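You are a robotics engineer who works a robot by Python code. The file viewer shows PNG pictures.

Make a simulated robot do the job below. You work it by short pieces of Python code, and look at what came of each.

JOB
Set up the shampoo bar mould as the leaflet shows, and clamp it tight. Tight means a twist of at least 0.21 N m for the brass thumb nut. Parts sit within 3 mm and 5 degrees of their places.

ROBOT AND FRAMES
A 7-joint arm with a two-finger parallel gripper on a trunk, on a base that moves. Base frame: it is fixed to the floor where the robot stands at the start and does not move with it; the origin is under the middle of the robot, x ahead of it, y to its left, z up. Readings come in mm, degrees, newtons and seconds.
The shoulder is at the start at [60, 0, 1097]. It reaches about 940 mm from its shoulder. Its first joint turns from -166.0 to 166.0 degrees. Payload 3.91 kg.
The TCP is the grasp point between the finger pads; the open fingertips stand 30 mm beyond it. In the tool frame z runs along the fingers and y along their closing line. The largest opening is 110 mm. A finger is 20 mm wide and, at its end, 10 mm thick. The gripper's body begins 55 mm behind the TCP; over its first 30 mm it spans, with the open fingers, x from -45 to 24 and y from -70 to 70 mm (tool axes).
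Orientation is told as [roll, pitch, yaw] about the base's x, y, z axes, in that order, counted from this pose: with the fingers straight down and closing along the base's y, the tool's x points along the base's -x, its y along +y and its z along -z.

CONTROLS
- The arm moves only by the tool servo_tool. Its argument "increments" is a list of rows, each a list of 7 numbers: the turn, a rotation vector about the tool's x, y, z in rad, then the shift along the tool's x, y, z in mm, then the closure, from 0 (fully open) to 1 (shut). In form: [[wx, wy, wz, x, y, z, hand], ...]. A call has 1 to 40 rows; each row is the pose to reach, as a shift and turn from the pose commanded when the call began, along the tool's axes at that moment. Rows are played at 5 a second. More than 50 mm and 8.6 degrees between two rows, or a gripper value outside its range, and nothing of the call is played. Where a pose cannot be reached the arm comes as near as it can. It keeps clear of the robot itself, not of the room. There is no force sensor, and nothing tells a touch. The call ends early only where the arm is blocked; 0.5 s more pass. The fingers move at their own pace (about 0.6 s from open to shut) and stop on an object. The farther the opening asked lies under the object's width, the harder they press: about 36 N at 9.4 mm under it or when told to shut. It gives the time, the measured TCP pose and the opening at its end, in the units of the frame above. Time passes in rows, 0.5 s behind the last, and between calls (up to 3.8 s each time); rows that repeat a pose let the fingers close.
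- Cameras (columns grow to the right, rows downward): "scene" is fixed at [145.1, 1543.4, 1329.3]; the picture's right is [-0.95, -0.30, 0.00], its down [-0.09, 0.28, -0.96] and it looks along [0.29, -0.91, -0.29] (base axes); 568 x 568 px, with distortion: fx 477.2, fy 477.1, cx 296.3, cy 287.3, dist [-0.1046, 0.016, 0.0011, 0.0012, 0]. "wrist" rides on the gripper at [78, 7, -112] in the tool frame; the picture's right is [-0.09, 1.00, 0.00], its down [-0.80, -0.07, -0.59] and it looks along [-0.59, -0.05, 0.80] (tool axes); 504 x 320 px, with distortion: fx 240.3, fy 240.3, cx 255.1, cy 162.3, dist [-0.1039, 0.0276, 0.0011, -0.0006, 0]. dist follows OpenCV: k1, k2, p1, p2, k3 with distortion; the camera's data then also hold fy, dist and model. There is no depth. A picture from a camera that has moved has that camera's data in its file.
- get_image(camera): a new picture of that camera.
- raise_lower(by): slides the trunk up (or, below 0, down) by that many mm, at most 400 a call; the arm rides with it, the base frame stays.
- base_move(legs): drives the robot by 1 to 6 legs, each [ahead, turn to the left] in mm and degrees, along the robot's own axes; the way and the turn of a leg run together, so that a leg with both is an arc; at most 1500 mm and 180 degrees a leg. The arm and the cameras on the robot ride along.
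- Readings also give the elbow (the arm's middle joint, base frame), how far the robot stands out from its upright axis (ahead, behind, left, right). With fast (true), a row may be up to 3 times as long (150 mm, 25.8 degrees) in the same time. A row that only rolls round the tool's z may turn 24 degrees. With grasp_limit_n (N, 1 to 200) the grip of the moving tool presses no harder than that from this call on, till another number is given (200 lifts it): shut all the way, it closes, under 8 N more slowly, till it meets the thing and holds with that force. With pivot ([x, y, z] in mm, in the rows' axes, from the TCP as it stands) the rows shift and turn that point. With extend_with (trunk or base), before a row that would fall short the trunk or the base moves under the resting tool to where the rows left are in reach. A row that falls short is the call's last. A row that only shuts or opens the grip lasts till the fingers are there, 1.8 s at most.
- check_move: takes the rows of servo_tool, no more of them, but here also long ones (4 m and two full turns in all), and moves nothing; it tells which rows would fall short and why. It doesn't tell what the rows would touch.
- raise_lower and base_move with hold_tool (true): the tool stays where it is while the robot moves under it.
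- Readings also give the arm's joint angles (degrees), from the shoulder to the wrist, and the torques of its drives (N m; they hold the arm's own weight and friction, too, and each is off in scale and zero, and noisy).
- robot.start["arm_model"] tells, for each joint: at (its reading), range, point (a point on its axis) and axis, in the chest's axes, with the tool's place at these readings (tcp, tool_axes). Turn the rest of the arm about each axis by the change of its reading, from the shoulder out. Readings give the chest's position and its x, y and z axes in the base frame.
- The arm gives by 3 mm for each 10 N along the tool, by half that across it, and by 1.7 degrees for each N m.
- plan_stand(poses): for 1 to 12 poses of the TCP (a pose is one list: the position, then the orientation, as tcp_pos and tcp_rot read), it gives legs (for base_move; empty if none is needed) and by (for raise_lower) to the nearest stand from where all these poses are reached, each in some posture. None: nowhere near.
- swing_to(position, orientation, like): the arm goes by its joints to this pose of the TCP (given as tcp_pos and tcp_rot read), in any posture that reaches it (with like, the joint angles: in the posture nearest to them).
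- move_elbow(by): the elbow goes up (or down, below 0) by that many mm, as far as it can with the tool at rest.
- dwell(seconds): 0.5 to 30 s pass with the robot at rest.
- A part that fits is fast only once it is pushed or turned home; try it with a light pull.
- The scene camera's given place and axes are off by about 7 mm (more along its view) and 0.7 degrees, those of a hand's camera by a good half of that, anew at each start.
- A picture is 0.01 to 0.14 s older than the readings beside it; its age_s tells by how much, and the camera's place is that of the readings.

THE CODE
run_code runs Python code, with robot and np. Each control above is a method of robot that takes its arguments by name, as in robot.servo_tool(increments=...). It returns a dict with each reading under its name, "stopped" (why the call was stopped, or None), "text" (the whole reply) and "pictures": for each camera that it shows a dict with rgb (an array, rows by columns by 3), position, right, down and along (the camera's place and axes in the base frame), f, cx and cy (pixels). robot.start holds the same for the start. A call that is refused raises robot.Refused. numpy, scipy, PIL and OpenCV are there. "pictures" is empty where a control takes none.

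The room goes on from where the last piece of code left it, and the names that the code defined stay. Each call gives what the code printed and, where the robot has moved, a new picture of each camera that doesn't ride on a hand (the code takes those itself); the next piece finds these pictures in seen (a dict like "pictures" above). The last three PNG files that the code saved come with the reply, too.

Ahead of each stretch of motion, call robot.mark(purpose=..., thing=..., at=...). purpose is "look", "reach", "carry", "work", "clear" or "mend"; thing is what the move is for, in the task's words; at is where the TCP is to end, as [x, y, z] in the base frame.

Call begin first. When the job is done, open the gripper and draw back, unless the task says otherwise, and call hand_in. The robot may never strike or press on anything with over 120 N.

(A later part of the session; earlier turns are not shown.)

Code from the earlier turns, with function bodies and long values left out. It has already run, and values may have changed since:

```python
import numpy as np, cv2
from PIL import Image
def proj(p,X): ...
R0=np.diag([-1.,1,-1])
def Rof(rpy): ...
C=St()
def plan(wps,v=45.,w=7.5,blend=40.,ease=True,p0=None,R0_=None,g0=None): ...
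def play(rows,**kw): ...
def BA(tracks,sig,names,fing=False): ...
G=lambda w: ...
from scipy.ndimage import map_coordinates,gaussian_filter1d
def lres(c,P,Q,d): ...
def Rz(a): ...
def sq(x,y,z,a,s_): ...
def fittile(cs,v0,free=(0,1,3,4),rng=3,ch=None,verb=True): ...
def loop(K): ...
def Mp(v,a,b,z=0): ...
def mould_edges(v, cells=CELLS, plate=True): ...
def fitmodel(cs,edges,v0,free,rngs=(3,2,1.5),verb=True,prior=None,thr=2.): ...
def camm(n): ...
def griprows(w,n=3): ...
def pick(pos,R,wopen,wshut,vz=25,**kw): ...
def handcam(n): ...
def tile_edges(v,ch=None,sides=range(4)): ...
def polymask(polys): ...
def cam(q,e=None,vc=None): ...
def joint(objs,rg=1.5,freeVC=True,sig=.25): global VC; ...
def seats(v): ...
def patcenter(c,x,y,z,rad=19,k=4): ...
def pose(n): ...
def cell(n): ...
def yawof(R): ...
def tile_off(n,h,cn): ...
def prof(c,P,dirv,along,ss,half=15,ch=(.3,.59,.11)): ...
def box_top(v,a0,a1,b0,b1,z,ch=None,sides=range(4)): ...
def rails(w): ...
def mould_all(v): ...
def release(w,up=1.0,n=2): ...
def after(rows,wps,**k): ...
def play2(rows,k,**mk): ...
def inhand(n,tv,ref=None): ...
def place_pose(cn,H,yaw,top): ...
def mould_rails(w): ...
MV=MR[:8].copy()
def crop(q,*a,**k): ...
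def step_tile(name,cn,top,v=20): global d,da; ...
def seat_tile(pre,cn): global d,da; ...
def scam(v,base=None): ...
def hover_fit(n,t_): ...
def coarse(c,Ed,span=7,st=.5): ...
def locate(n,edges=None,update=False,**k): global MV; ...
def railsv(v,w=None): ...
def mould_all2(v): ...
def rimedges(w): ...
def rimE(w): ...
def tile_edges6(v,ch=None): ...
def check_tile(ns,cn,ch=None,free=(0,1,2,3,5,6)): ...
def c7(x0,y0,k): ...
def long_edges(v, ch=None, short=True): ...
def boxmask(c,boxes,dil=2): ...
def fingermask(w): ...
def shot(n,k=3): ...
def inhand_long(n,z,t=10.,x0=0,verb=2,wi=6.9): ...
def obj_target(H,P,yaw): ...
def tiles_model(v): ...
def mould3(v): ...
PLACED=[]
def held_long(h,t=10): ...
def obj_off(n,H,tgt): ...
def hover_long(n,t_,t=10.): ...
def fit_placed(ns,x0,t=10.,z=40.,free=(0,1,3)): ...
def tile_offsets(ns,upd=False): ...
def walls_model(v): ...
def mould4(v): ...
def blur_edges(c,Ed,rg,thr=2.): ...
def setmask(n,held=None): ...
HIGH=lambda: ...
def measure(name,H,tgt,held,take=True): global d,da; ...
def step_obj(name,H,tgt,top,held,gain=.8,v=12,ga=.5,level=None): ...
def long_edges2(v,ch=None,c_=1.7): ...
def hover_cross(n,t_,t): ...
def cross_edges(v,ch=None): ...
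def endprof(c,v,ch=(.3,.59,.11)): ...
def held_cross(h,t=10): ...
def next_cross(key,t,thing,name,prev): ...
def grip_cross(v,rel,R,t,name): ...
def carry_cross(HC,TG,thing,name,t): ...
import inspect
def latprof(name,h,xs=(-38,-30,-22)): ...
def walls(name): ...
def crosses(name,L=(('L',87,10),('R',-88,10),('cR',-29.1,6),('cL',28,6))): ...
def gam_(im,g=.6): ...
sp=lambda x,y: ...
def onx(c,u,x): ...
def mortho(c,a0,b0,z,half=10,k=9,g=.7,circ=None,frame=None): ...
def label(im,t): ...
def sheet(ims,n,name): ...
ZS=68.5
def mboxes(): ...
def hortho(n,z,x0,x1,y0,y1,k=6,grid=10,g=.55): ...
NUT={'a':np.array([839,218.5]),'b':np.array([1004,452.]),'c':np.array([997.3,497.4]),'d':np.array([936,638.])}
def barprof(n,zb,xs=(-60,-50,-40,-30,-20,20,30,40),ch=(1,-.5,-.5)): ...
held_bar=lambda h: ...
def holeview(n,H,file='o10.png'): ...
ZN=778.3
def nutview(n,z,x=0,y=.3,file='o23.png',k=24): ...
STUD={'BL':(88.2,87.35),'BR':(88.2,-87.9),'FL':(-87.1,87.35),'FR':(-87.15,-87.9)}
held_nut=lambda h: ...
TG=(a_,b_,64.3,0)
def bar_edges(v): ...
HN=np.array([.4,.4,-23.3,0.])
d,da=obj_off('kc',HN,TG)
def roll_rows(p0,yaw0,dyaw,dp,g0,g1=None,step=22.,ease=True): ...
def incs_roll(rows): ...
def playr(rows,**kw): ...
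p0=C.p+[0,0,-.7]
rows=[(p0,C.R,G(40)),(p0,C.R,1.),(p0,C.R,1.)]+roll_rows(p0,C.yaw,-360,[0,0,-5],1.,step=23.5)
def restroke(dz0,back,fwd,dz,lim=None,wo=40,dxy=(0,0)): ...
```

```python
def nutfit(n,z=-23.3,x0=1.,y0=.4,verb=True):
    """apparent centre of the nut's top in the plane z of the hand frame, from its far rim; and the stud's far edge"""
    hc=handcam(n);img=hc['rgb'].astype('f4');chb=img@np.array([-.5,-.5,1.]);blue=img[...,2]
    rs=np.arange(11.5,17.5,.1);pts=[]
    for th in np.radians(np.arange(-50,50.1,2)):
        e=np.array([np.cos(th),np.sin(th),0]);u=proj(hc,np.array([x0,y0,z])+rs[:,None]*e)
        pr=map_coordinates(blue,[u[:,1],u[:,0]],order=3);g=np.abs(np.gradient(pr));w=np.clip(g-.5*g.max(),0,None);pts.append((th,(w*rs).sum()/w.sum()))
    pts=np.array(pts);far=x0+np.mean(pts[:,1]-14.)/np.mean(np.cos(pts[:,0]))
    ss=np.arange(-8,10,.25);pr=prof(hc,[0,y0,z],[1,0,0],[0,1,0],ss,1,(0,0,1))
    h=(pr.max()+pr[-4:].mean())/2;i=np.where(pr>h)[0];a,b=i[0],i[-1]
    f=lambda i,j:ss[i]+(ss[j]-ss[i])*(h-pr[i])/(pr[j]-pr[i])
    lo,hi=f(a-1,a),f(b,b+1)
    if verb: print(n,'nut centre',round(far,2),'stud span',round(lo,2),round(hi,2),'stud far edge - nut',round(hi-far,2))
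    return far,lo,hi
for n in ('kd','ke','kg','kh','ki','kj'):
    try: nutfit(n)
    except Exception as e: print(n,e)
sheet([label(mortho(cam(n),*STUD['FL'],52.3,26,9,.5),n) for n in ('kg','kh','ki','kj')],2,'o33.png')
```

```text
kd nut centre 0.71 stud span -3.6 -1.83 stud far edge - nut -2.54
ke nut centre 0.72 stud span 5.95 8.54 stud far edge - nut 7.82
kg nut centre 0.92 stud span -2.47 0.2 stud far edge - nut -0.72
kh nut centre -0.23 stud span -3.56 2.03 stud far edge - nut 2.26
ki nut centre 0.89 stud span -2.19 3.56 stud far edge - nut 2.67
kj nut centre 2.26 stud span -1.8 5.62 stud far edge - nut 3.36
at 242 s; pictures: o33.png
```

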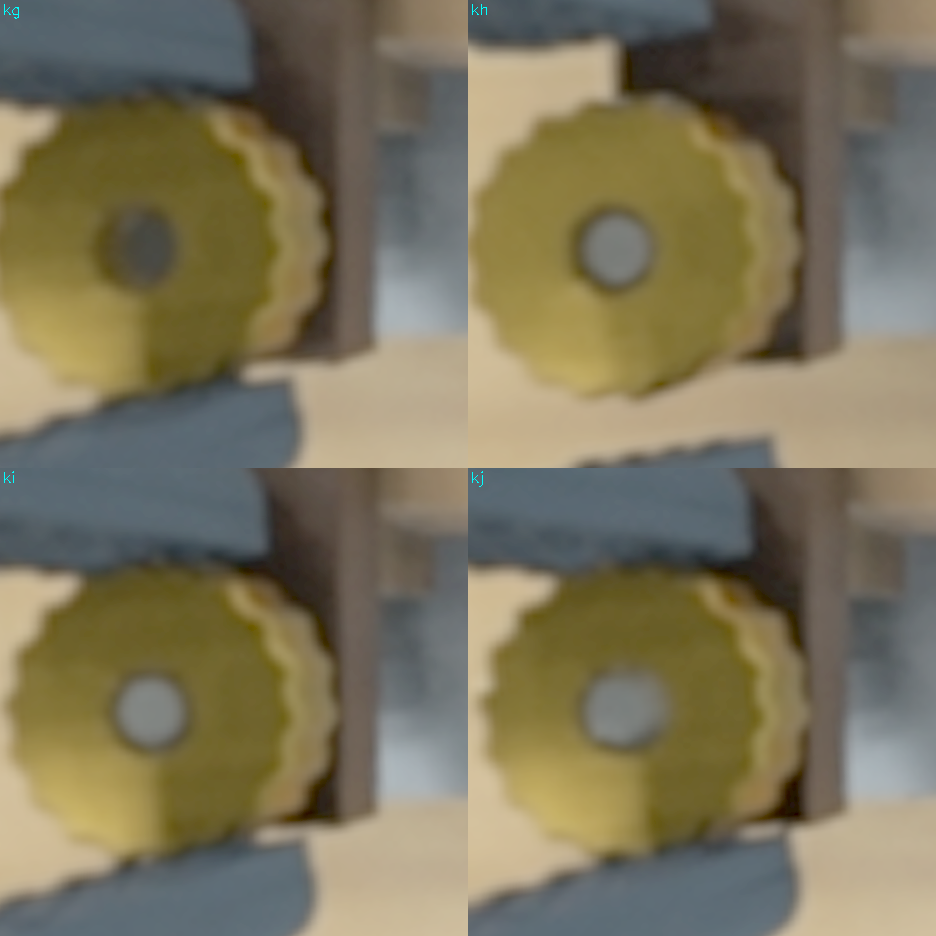

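```python
def roll_rows(p0,yaw0,dyaw,dp,g0,g1=None,step=23.5,ease=True):
    n=int(np.ceil(abs(dyaw)/step+(.9 if ease else 0)));w=np.ones(n)
    if ease and n>2: w[0]=w[-1]=.55
    f=np.cumsum(w)/w.sum()
    return [(np.array(p0)+np.array(dp)*s,Rof([0,0,yaw0+dyaw*s]),g0 if g1 is None else g1) for s in f]
def nutstate(n,st,file=None):
    measure(n,HN,TG,held_nut(HN));far,lo,hi=nutfit(n)
    R,t=pose(n);S=R0@R.T@(Mp(MV,*STUD[st],ZS)-t)
    zn=105.4-(105.4+23.3)*(S[0]+69.7)/(far-.3+69.7)
    print('stud in hand',S,'nut top in hand',round(zn,1),'nut top over plate',round(t[2]+zn-MV[2],1),'| by stud',round(ZS-(hi-far-3.1)/.54,1))
    return S,zn
r=restroke(3.0,395,395,-1.4,12,dxy=(0,.4))
S,zn=nutstate('kk','FL')
sheet([label(mortho(cam(n),*STUD['FL'],52.3,28,9,.5),n) for n in ('kj','kk')],2,'o34.png')
```

```text
40 rows
t 251.8 tcp [627.7, 98.0, 870.3] [-0.3, 0.0, 91.9] w 28.6 | err [ 0.41  0.91 -0.65] [ 0.01 -0.3  -0.1 ] stopped None
  q [-11.4, 57.7, -64.1, 127.5, 75.7, 51.9, 157.4] tq [0.94, -13.54, -7.05, -2.34, -0.33, -0.28, -0.07] chest [299.3, 390.9, 1096.2]
kk coarse 6.9 1.5 2.0 e [-0.46 -2.1  -0.29  0.01  0.07  0.05] true-cmd [ 0.75 -1.44 -0.34]
thing in mould axes [-87.24  87.4   66.36] yaw -81.22 lean [-0.29 -0.01]
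kk nut centre 0.71 stud span -3.35 4.75 stud far edge - nut 4.04
stud in hand [  0.33   0.26 -21.16] nut top in hand -23.2 nut top over plate 66.5 | by stud 66.8
at 252 s; pictures: scene, kk.png, o34.png
```

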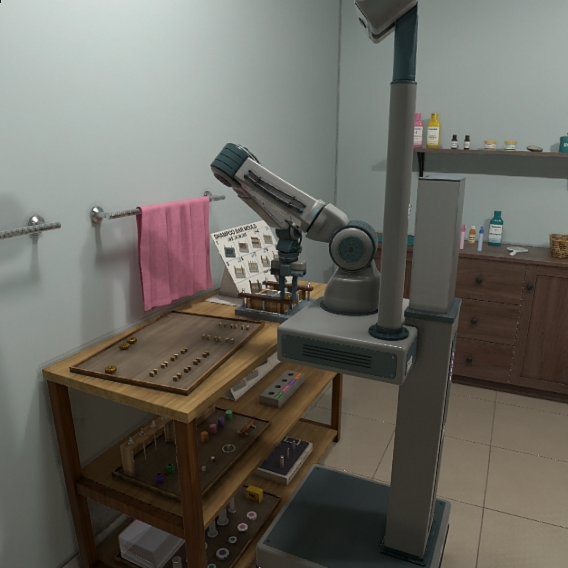

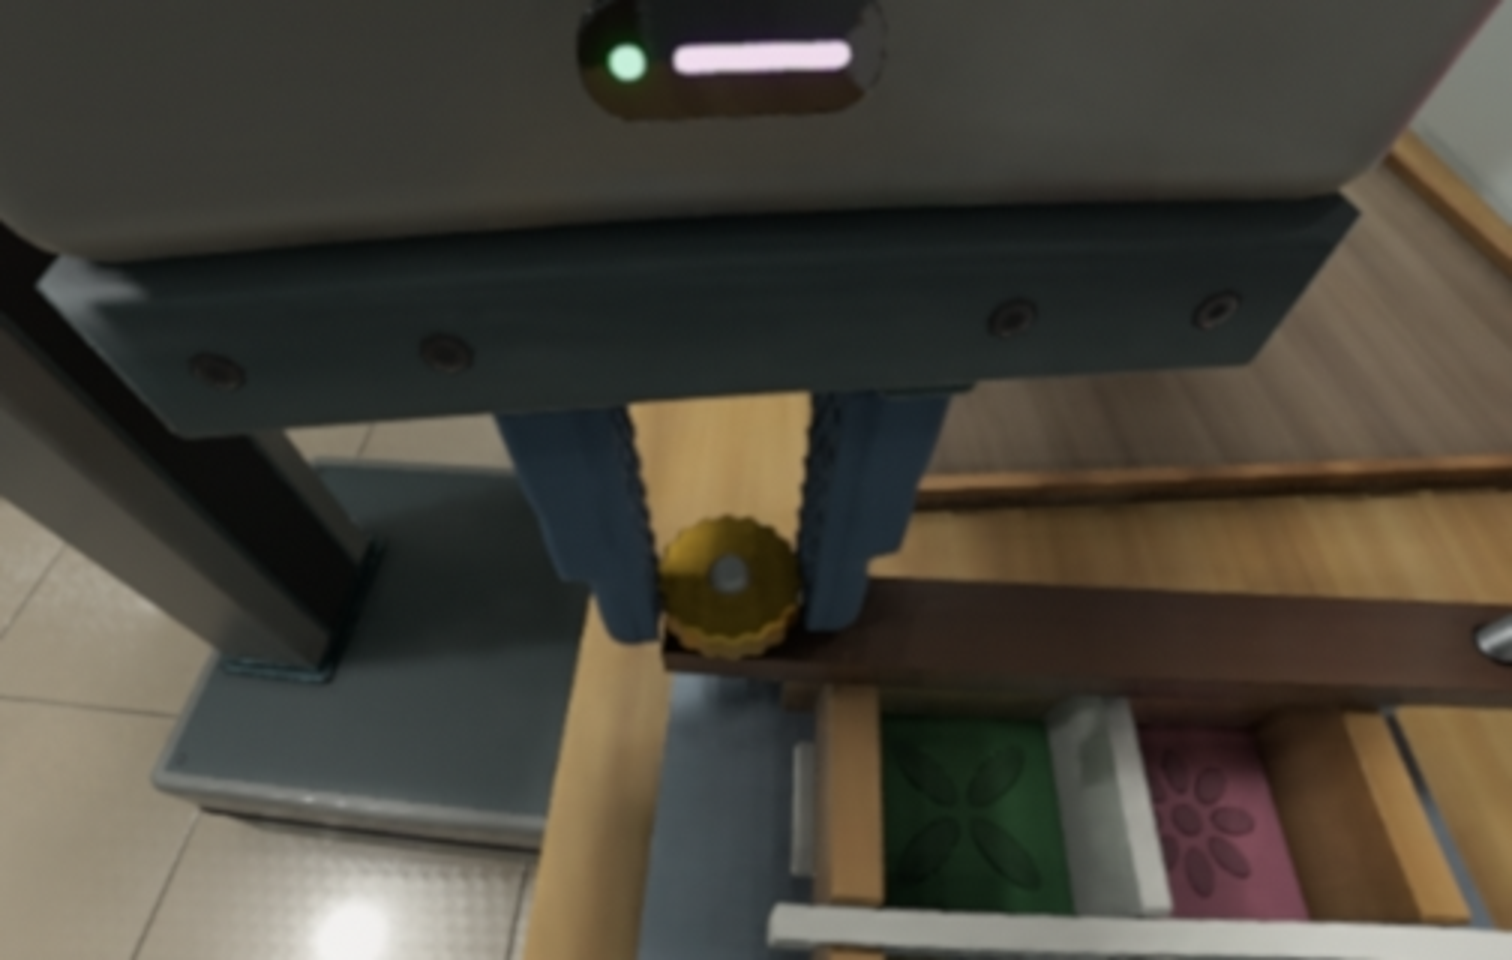

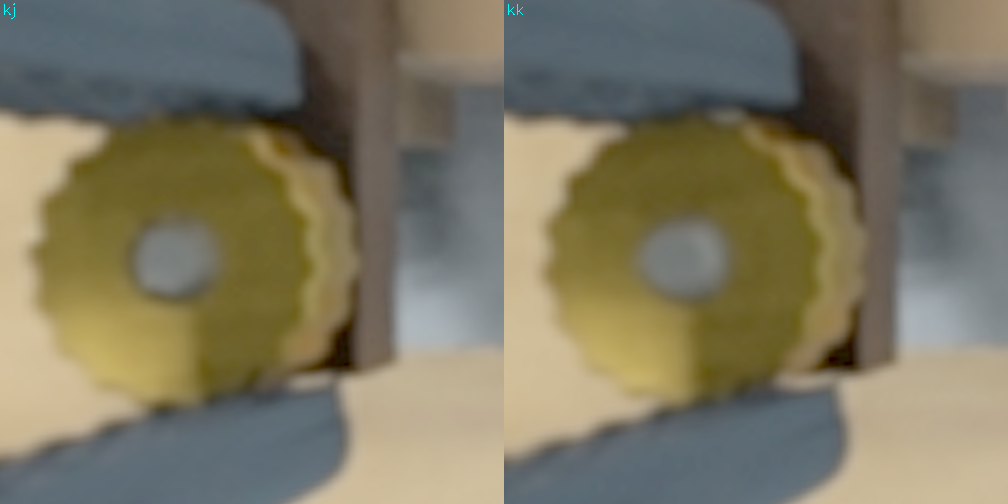

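```python
def knurl(n,x0=None,z=-23.3,y0=.4,Ns=(18,),verb=True):
    hc=handcam(n);img=hc['rgb'].astype('f4');ch=img@np.array([.5,.5,-1.])
    if x0 is None: x0=nutfit(n,verb=False)[0]-.2
    th=np.radians(np.arange(-54,54.1,1));out=[]
    rr=np.arange(13.4,15.4,.25)
    P=np.array([[x0+r*np.cos(a),y0+r*np.sin(a),z] for a in th for r in rr]);u=proj(hc,P)
    best=[]
    for im in (img[...,2],ch,img.mean(2)):
        s=map_coordinates(im,[u[:,1],u[:,0]],order=3).reshape(len(th),-1).mean(1)
        u2=proj(hc,np.array([[x0+r*np.cos(a),y0+r*np.sin(a),z] for r in (11.5,17.5) for a in th]));io=map_coordinates(im,[u2[:,1],u2[:,0]],order=1).reshape(2,-1)
        con=np.median(io[0]-io[1]);s=s-np.polyval(np.polyfit(th,s,4),th);w=np.hanning(len(th)+10)[5:-5]
        best.append((abs(con),[np.sum(w*s*np.sign(con)*np.exp(1j*N*th))/w.sum() for N in Ns]))
    c_=max(best,key=lambda b:b[0])[1]
    if len(Ns)>1: print(n,dict(zip(Ns,np.abs(c_).round(1))));return
    ph=np.degrees(np.angle(c_[0]))/Ns[0];wy=(ph+yawof(pose(n)[0]))%(360/Ns[0])
    if verb: print(n,'tooth in hand',round(ph,1),'in world',round(wy,1),'amp',round(abs(c_[0]),1))
    return wy
for n in ('kb','kd','kh','kk'): knurl(n,Ns=(15,16,17,18,19,20,21,22))
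for n in ('kb','kd','ke','kf','kg','kh','ki','kj','kk'): knurl(n)
r=restroke(0,395,395,-1.4,12)
S,zn=nutstate('kl','FL');knurl('kl')
sheet([label(mortho(cam(n),*STUD['FL'],52.3,28,9,.5),n) for n in ('kk','kl')],2,'o35.png')
```

```text
kb {15: np.float64(1.2), 16: np.float64(1.5), 17: np.float64(1.5), 18: np.float64(1.4), 19: np.float64(1.1), 20: np.float64(0.7), 21: np.float64(0.4), 22: np.float64(0.2)}
kd {15: np.float64(4.1), 16: np.float64(5.4), 17: np.float64(6.1), 18: np.float64(6.1), 19: np.float64(5.3), 20: np.float64(4.0), 21: np.float64(2.6), 22: np.float64(1.4)}
kh {15: np.float64(3.3), 16: np.float64(4.3), 17: np.float64(5.0), 18: np.float64(5.1), 19: np.float64(4.7), 20: np.float64(3.7), 21: np.float64(2.5), 22: np.float64(1.3)}
kk {15: np.float64(3.8), 16: np.float64(4.8), 17: np.float64(5.3), 18: np.float64(5.2), 19: np.float64(4.5), 20: np.float64(3.5), 21: np.float64(2.5), 22: np.float64(1.6)}
kb tooth in hand -8.5 in world 11.6 amp 1.4
kd tooth in hand -8.8 in world 3.2 amp 6.1
ke tooth in hand -8.8 in world 3.2 amp 5.8
Traceback (most recent call last):
  File "code152", line 19, in <module>
    for n in ('kb','kd','ke','kf','kg','kh','ki','kj','kk'): knurl(n)
                                                             ~~~~~^^^
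  File "code152", line 3, in knurl
    if x0 is None: x0=nutfit(n,verb=False)[0]-.2
                      ~~~~~~^^^^^^^^^^^^^^
  File "code150", line 12, in nutfit
    lo,hi=f(a-1,a),f(b,b+1)
                   ~^^^^^^^
  File "code150", line 11, in <lambda>
    f=lambda i,j:ss[i]+(ss[j]-ss[i])*(h-pr[i])/(pr[j]-pr[i])
                        ~~^^^
IndexError: index 72 is out of bounds for axis 0 with size 72
at 252 s; pictures: none, as the robot has not moved
```

```python
src=inspect.getsource(nutfit).replace("a,b=i[0],i[-1]","a,b=max(i[0],1),min(i[-1],len(ss)-2)");exec(src)
for n in ('kg','kh','ki','kj','kk'): knurl(n)
r=restroke(0,395,395,-1.4,12)
S,zn=nutstate('kl','FL');knurl('kl')
sheet([label(mortho(cam(n),*STUD['FL'],52.3,28,9,.5),n) for n in ('kk','kl')],2,'o35.png')
```

```text
kg tooth in hand -9.8 in world 2.1 amp 5.7
kh tooth in hand -9.1 in world 3.1 amp 5.1
ki tooth in hand 9.2 in world 0.9 amp 5.3
kj tooth in hand 8.7 in world 0.5 amp 6.5
kk tooth in hand -2.4 in world 9.5 amp 5.2
39 rows
t 261.4 tcp [627.6, 98.2, 869.8] [-0.4, -0.4, 92.1] w 28.6 | err [0.31 1.11 0.25] [ 0.41 -0.39  0.1 ] stopped None
  q [-11.0, 57.4, -63.7, 127.3, 75.2, 51.9, 157.5] tq [1.64, -14.38, -7.36, -2.82, 0.02, -0.72, 0.03] chest [299.0, 390.9, 1096.1]
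kl coarse 6.4 1.5 2.0 e [-0.93 -2.32 -0.46  0.01  0.08  0.03] true-cmd [ 0.82 -1.15  0.65]
thing in mould axes [-87.25  87.88  65.95] yaw -81.08 lean [-0.18 -0.46]
kl nut centre -0.21 stud span -3.89 4.55 stud far edge - nut 4.77
stud in hand [ -0.12   0.33 -20.75] nut top in hand -24.0 nut top over plate 65.2 | by stud 65.4
kl tooth in hand 8.7 in world 0.8 amp 4.9
at 261 s; pictures: scene, kl.png, o35.png
```

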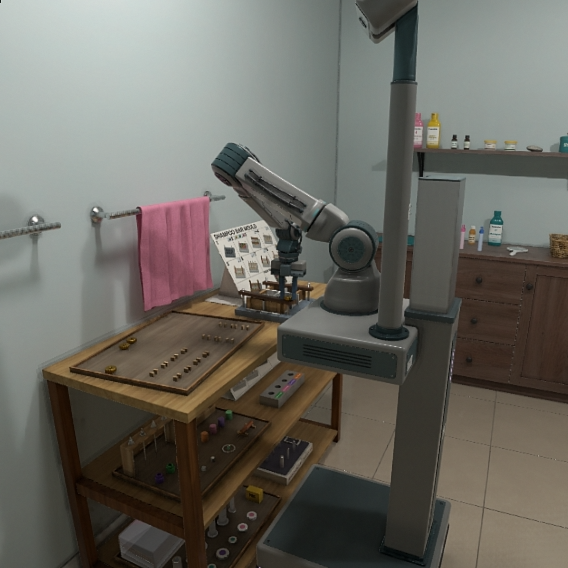

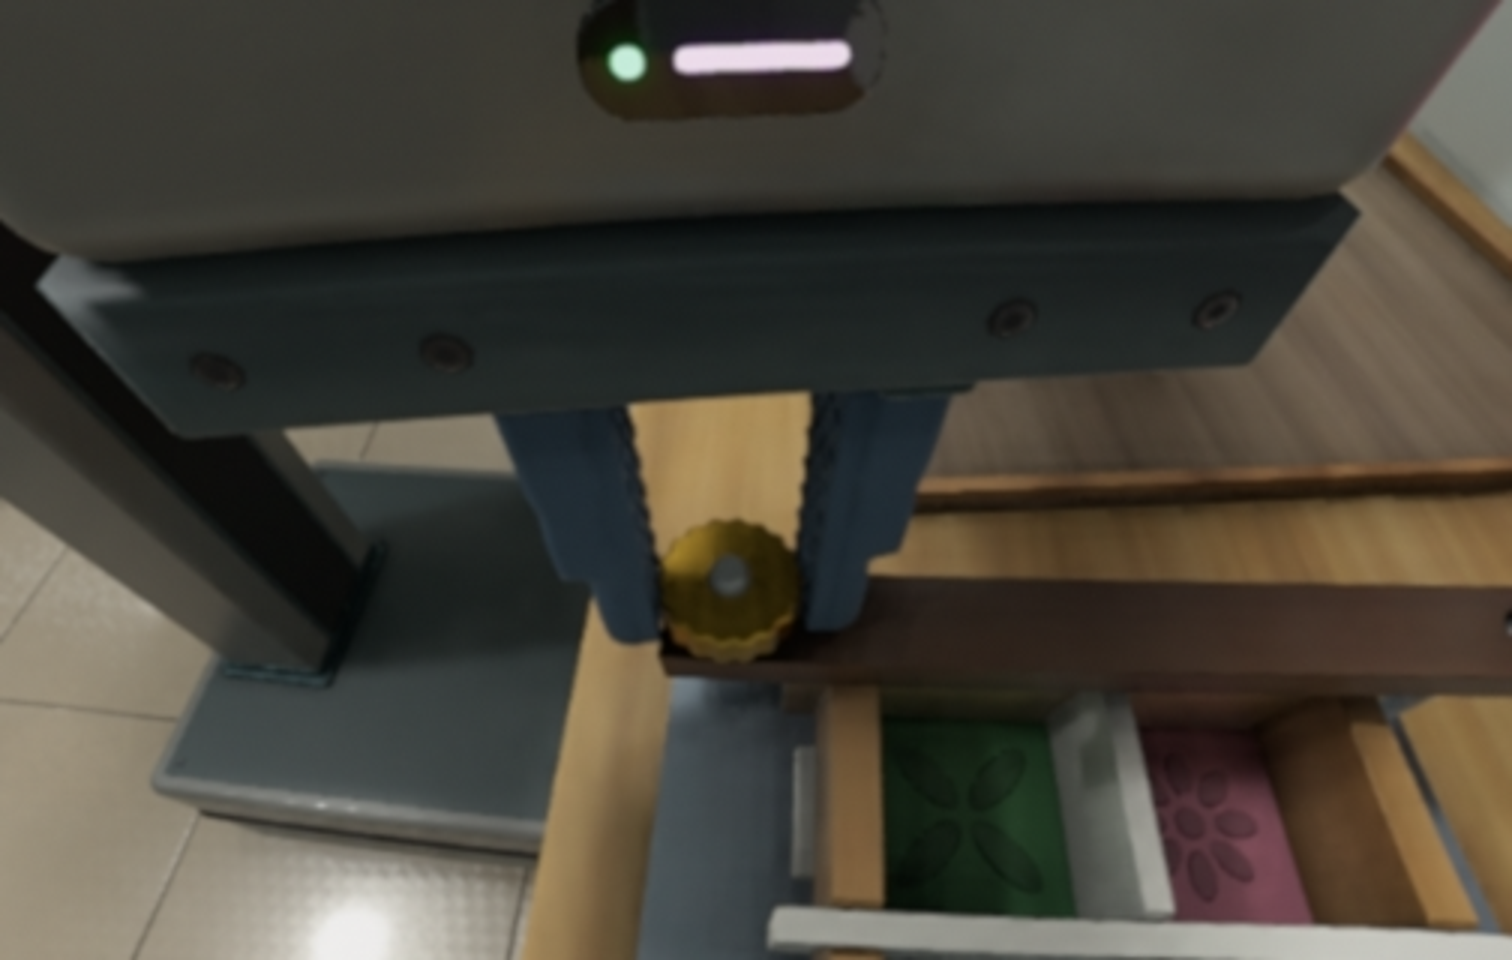

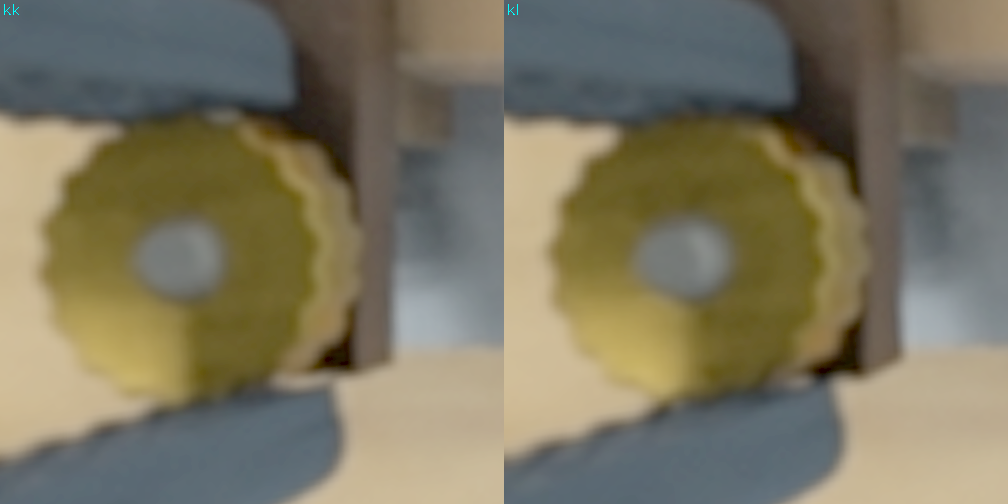

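```python
s=np.mean([robot.get_image(camera='scene')['pictures']['scene']['rgb'] for _ in range(6)],0).astype('u1')
Image.fromarray(gam_(s,.7)).crop((230,255,330,330)).resize((1200,900),Image.BICUBIC).save('o36.png')
def barlines(b,tilt,x0=-74):
    z=lambda x:52.3+(x-x0)*np.tan(np.radians(tilt));P=lambda x,y,dz=0:Mp(MV,x,b+y,z(x)+dz)
    return [(P(-101.7,s_),P(101.7,s_)) for s_ in(-11,11)]+[(P(-101.7,-11,-12),P(101.7,-11,-12))]
a=crop('kk',600,500,1512,800,5,None,barlines(87.2,0),gam=.6);b=crop('kl',600,500,1512,800,5,None,barlines(87.2,0),gam=.6)
Image.fromarray(np.vstack([a,b])).save('o37.png')
```

```text
at 261 s; pictures: o36.png, o37.png
```

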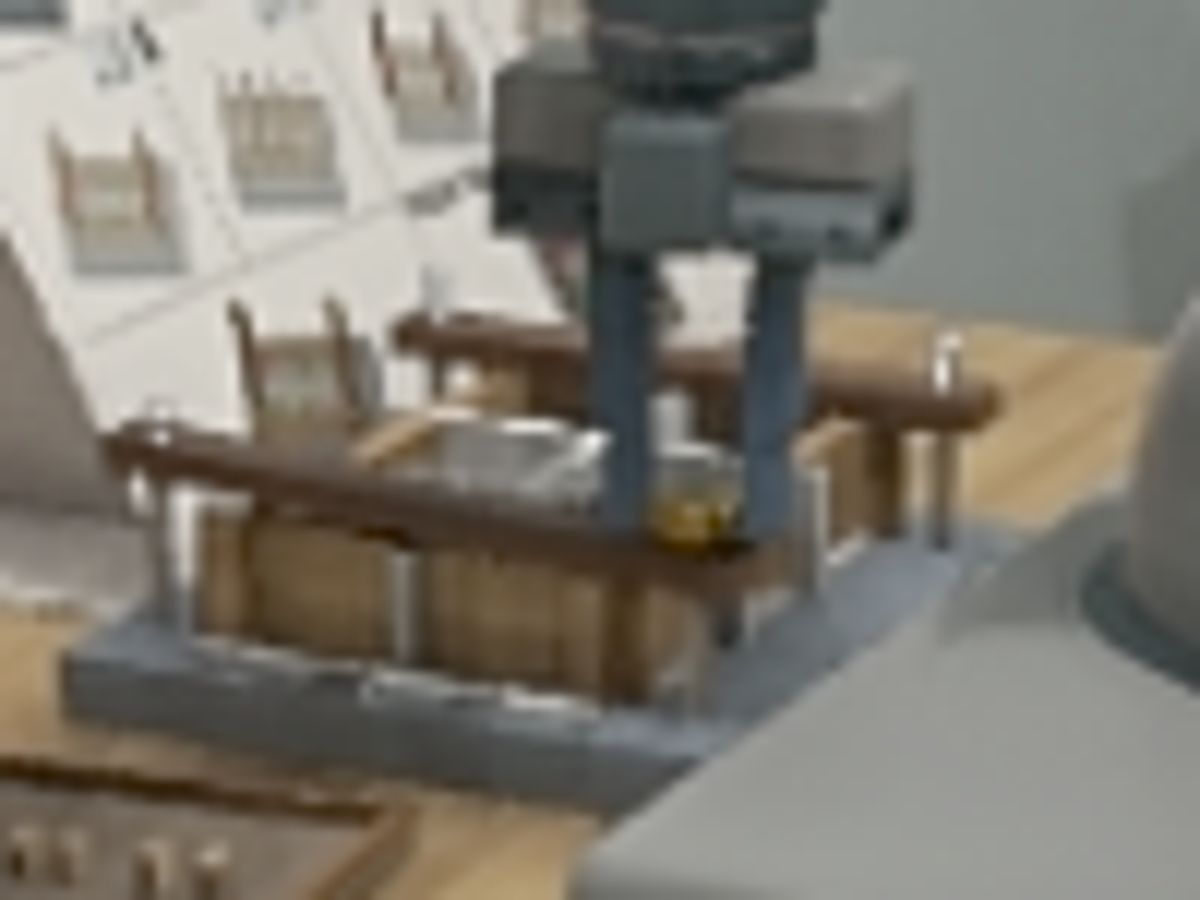

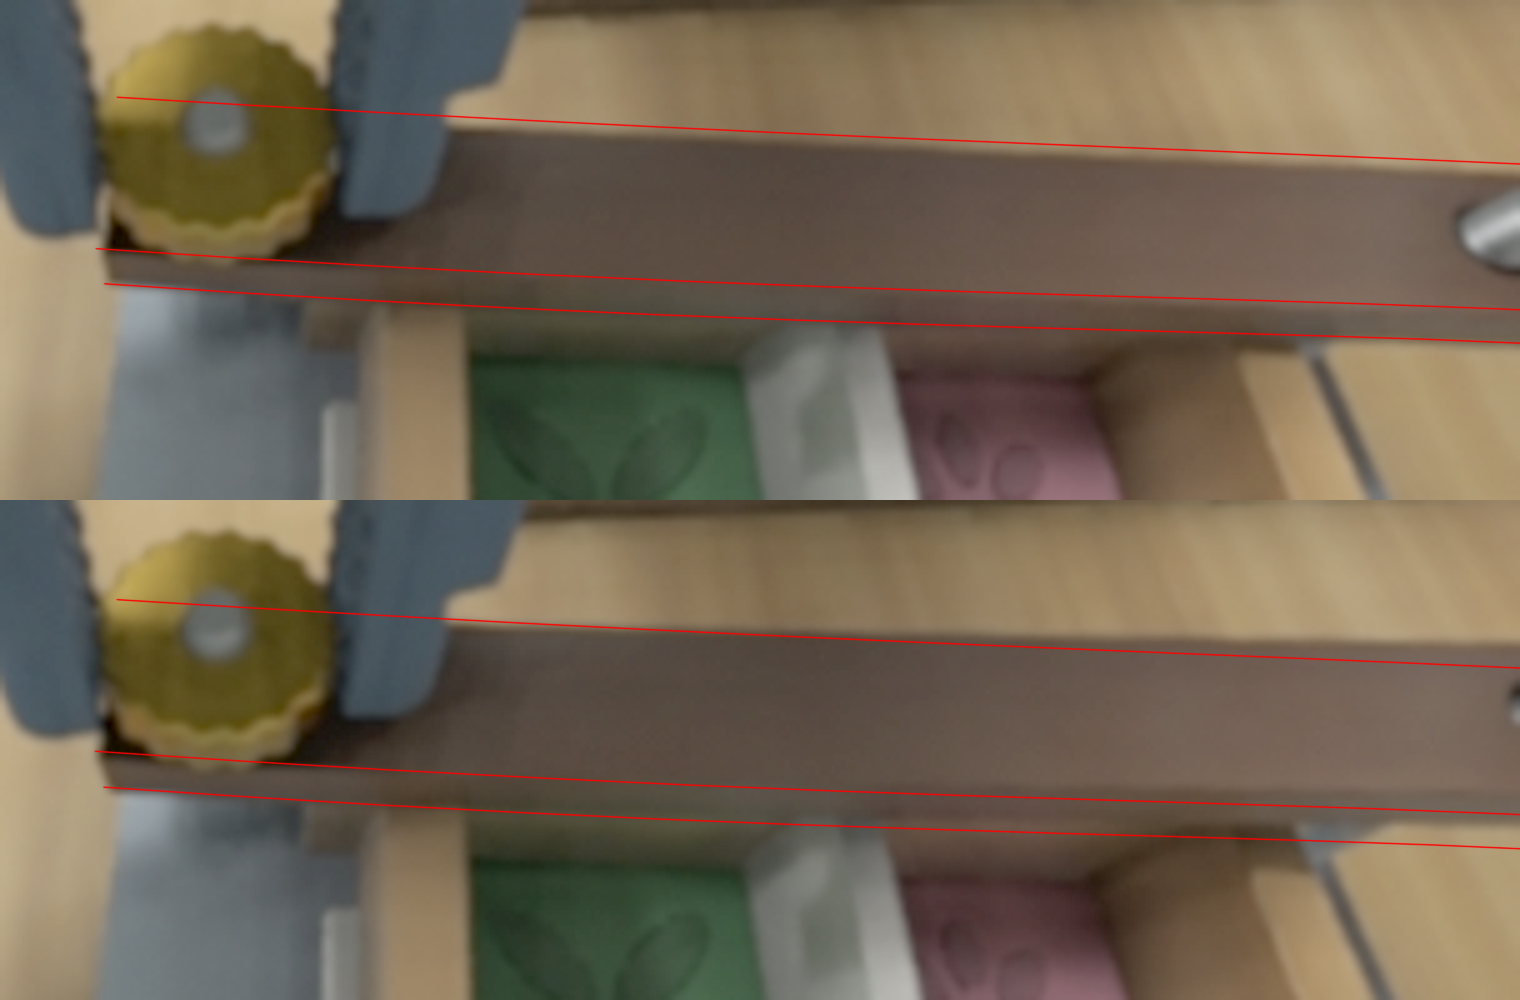

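```python
def scene(n=6): return np.mean([robot.get_image(camera='scene')['pictures']['scene']['rgb'] for _ in range(n)],0)
SCN={'tilt':s.astype(float)}
robot.mark(purpose='mend',thing='brass thumb nut',at=(C.p+[0,0,.5]).tolist())
rows=roll_rows(C.p,C.yaw,120,[0,0,.5],1.);r=playr(rows);C.yaw+=120
SCN['b1']=scene();shot('km')
def scv(keys,file,box=(232,275,312,325),k=12):
    Image.fromarray(np.vstack([np.array(Image.fromarray(gam_(SCN[q].astype('u1'),.7)).crop(box).resize(((box[2]-box[0])*k,(box[3]-box[1])*k),Image.BICUBIC)) for q in keys])).save(file)
scv(['tilt','b1'],'o38.png')
```

```text
t 263.1 tcp [627.0, 99.5, 870.0] [0.0, -0.2, -147.9] w 28.6 | err [-0.29  2.41 -0.05] [-0.11  0.17  0.1 ] stopped None
  q [-1.1, 45.7, -48.7, 127.3, 63.1, 36.8, 45.6] tq [1.17, -15.4, -4.85, -4.99, 0.13, -0.53, -0.13] chest [300.0, 390.1, 1097.5]
at 263 s; pictures: scene, km.png, o38.png
```

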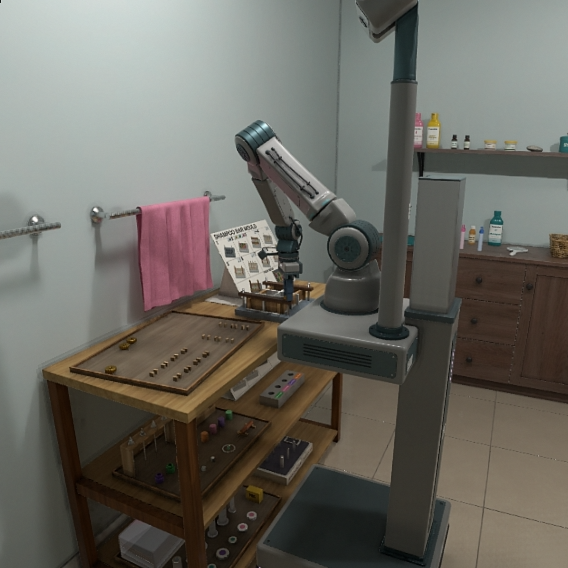

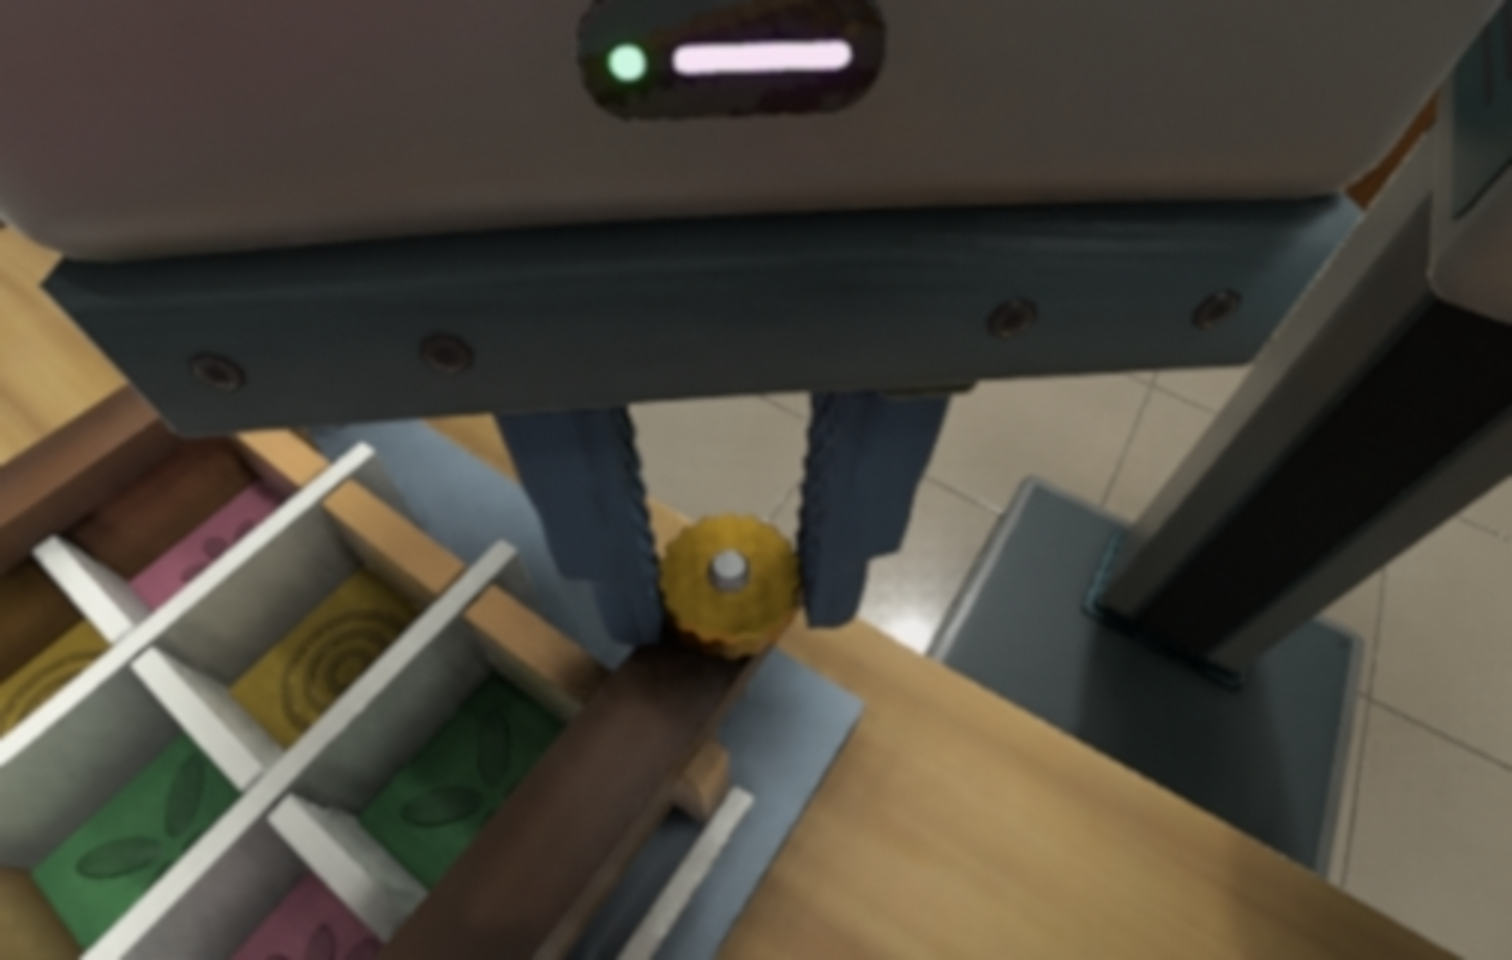

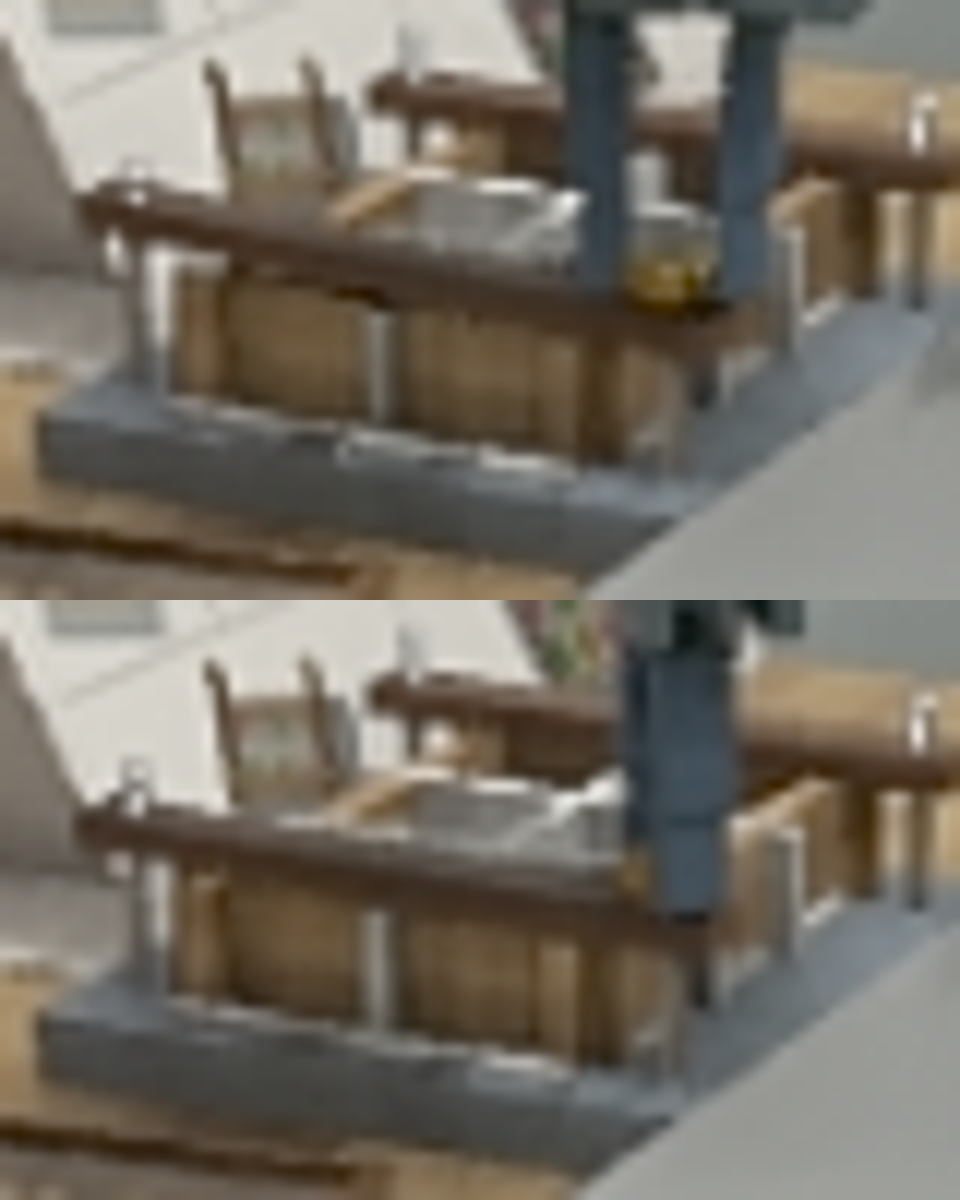

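```python
rows=roll_rows(C.p,C.yaw,100,[0,0,.4],1.);r=playr(rows);C.yaw+=100
SCN['b2']=scene();S,zn=nutstate('kn','FL')
scv(['b1','b2'],'o39.png')
for k in ('tilt','b1','b2'):
    g=SCN[k][282:302,246:250].mean((1,2));print(k,g.round())
```

```text
t 264.7 tcp [626.8, 99.3, 870.2] [0.0, 0.2, -47.8] w 28.6 | err [-0.49  2.21 -0.25] [0.15 0.13 0.2 ] stopped None
  q [16.0, 36.7, -27.5, 127.3, 41.0, 25.0, -36.4] tq [1.92, -15.21, -3.25, -3.17, -0.17, -0.35, -0.16] chest [300.5, 390.1, 1097.1]
kn coarse 12.9 1.0 1.0 e [-0.26 -1.32  0.74 -0.02 -0.    0.04] true-cmd [-0.92  0.14  1.16]
thing in mould axes [-88.22  88.5   67.36] yaw -40.91 lean [ 0.1  -0.05]
kn nut centre 1.23 stud span -3.27 5.83 stud far edge - nut 4.6
stud in hand [  1.99   0.27 -22.15] nut top in hand -25.2 nut top over plate 65.4 | by stud 65.7
tilt [182. 185. 188. 193. 194. 193. 192. 195. 185.  76.  60.  35.  24.  48. 127.  88.  58.  60.  57.  56.]
b1 [183. 187. 190. 196. 197. 196. 195. 194. 196. 196. 102.  58.  42.  26.  29.  40.  66.  57.  52.  53.]
b2 [183. 187. 191. 196. 197. 196. 195. 194. 194. 197. 184.  88.  56.  37.  25.  29.  66.  58.  55.  55.]
at 265 s; pictures: scene, kn.png, o39.png
```

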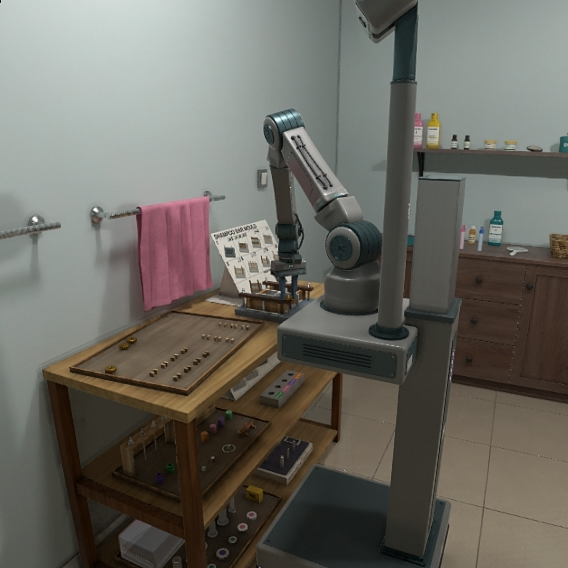

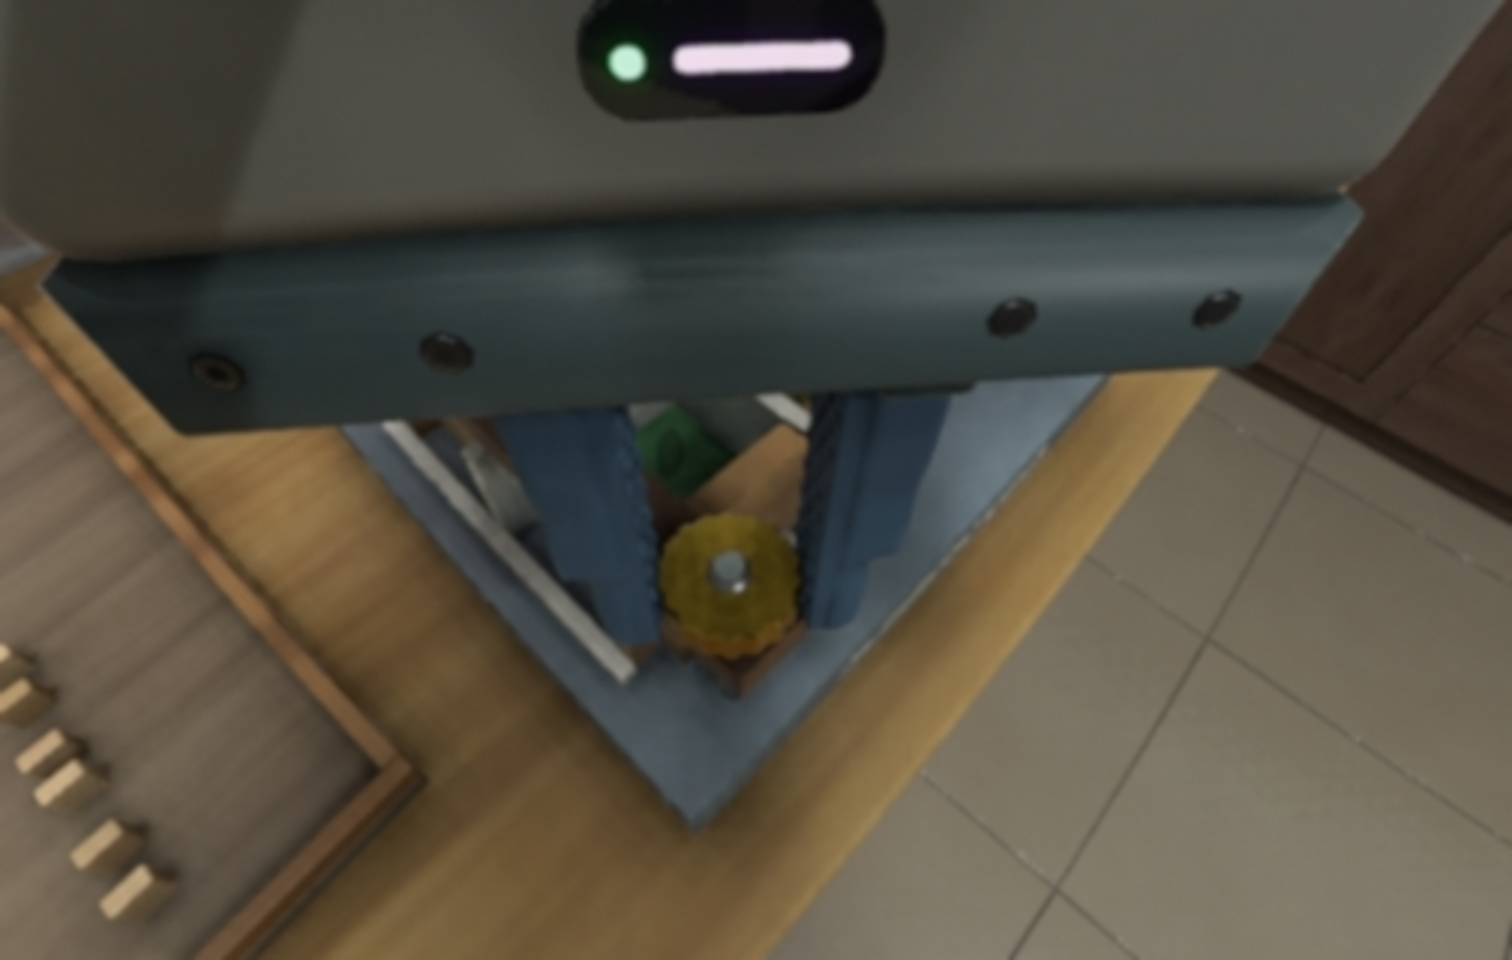

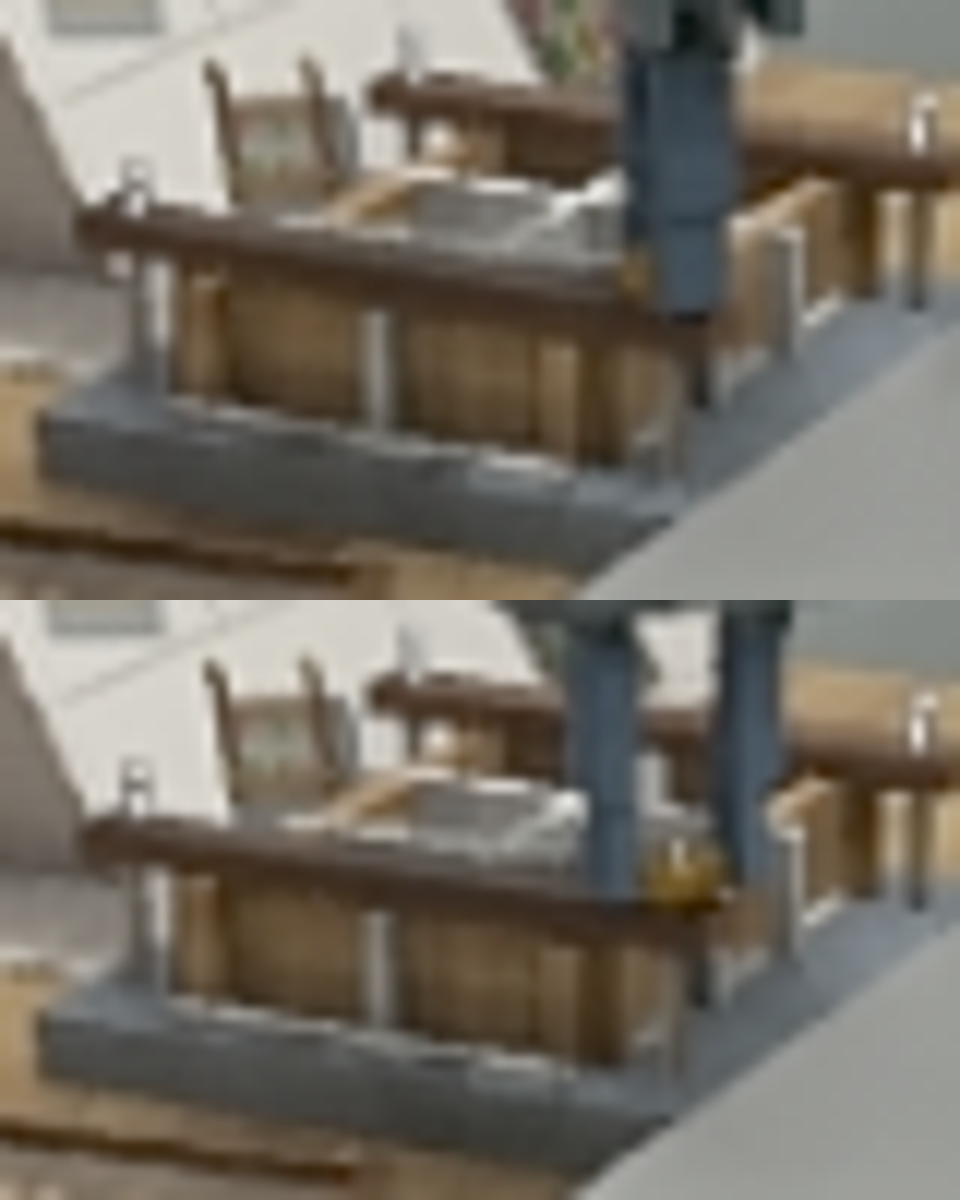

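```python
ref=np.array(Image.open('o21.png').resize((100,75),Image.BOX)).astype(float);ref=255*(ref/255)**(1/.7)
def edge_y(col):
    g=-np.diff(col);w=np.clip(g,0,None)[:14]**2;return (w*(np.arange(14)+.5)).sum()/w.sum()
for x0,x1 in ((246,250),(240,242),(250,254)):
    print(x0,'ref',edge_y(ref[282-255:302-255,x0-230:x1-230].mean((1,2))).round(2),[edge_y(SCN[k][282:302,x0:x1].mean((1,2))).round(2) for k in ('tilt','b1','b2')])
print(ref[282-255:302-255,246-230:250-230].mean((1,2)).round())
```

```text
246 ref 10.79 [np.float64(8.64), np.float64(9.78), np.float64(10.68)]
240 ref 10.3 [np.float64(7.77), np.float64(8.8), np.float64(10.15)]
250 ref 4.7 [np.float64(2.57), np.float64(4.41), np.float64(4.65)]
[171. 177. 181. 187. 188. 187. 187. 187. 186. 189. 172.  95.  59.  38.  26.  33.  69.  73.  67.  65.]
at 265 s; pictures: none, as the robot has not moved
```

```python
PLACED.append(((*STUD['FL'],59),(15,15,7)))
def to_nut(key,yaw,name,mid=None,lift=0):
    robot.mark(purpose='clear',thing='brass thumb nut',at=(C.p+[0,0,35]).tolist())
    p1=C.p+[0,0,lift];rows=[(p1,C.R,G(42))]
    g_=NUT[key];Rp=Rof([0,0,yaw]);dy=yaw-C.yaw
    top=max(p1[2]+32,902)
    # position path and yaw share one time line
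    path=plan([(p1+[0,0,14],None,None,20),([p1[0]+4,p1[1]+6,top],None,None,30),([g_[0]-45,g_[1]-25,top-10],None,None),([g_[0],g_[1],855],None,None),([g_[0],g_[1],820],None,None,25)],p0=p1,R0_=C.R,g0=G(42))
    n=len(path);need=int(np.ceil(abs(dy)/7.2))+4
    if need>n:
        P=np.array([p1]+[q[0] for q in path]);s=np.r_[np.arange(3),np.linspace(3,n-3,need-5),np.arange(n-2,n+1)]
        path=[(np.array([np.interp(x,np.arange(n+1),P[:,j]) for j in range(3)]),None,None) for x in s[1:]];n=len(path)
    w=np.ones(n);w[0]=0;w[1]=.5;w[-2:]=0;w[-3]=.6;f=np.cumsum(w)/w.sum()
    rows+=[(q[0],Rof([0,0,C.yaw+dy*s]),G(42)) for q,s in zip(path,f)]
    print(len(rows),'rows, max turn',np.abs(np.diff(f)*dy).max().round(1))
    robot.mark(purpose='reach',thing='brass thumb nut',at=[g_[0],g_[1],802])
    play(rows);C.yaw=yaw;shot(name)
    R,t=pose(name);print(t,C.p,yawof(R))
    Image.fromarray(hortho(name,ZN-t[2],-40,40,-40,40,12)).save('n_'+name+'.png');return R,t
R,t=to_nut('c',70,'la')
```

```text
22 rows, max turn 6.9
t 269.8 tcp [994.5, 498.4, 819.6] [0.1, -0.3, 70.2] w 41.7 | err [-2.8  1.  -0.4] [ 0.32 -0.01  0.2 ] stopped None
  q [-20.8, 64.3, -6.6, 67.0, 8.3, 49.0, -64.9] tq [0.3, -24.94, -0.76, -7.04, -0.02, -0.08, -0.06] chest [299.5, 390.2, 1095.3]
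[996.06 498.39 819.79] [997.3 497.4 820. ] 70.20212175925461
at 270 s; pictures: scene, la.png, n_la.png
```

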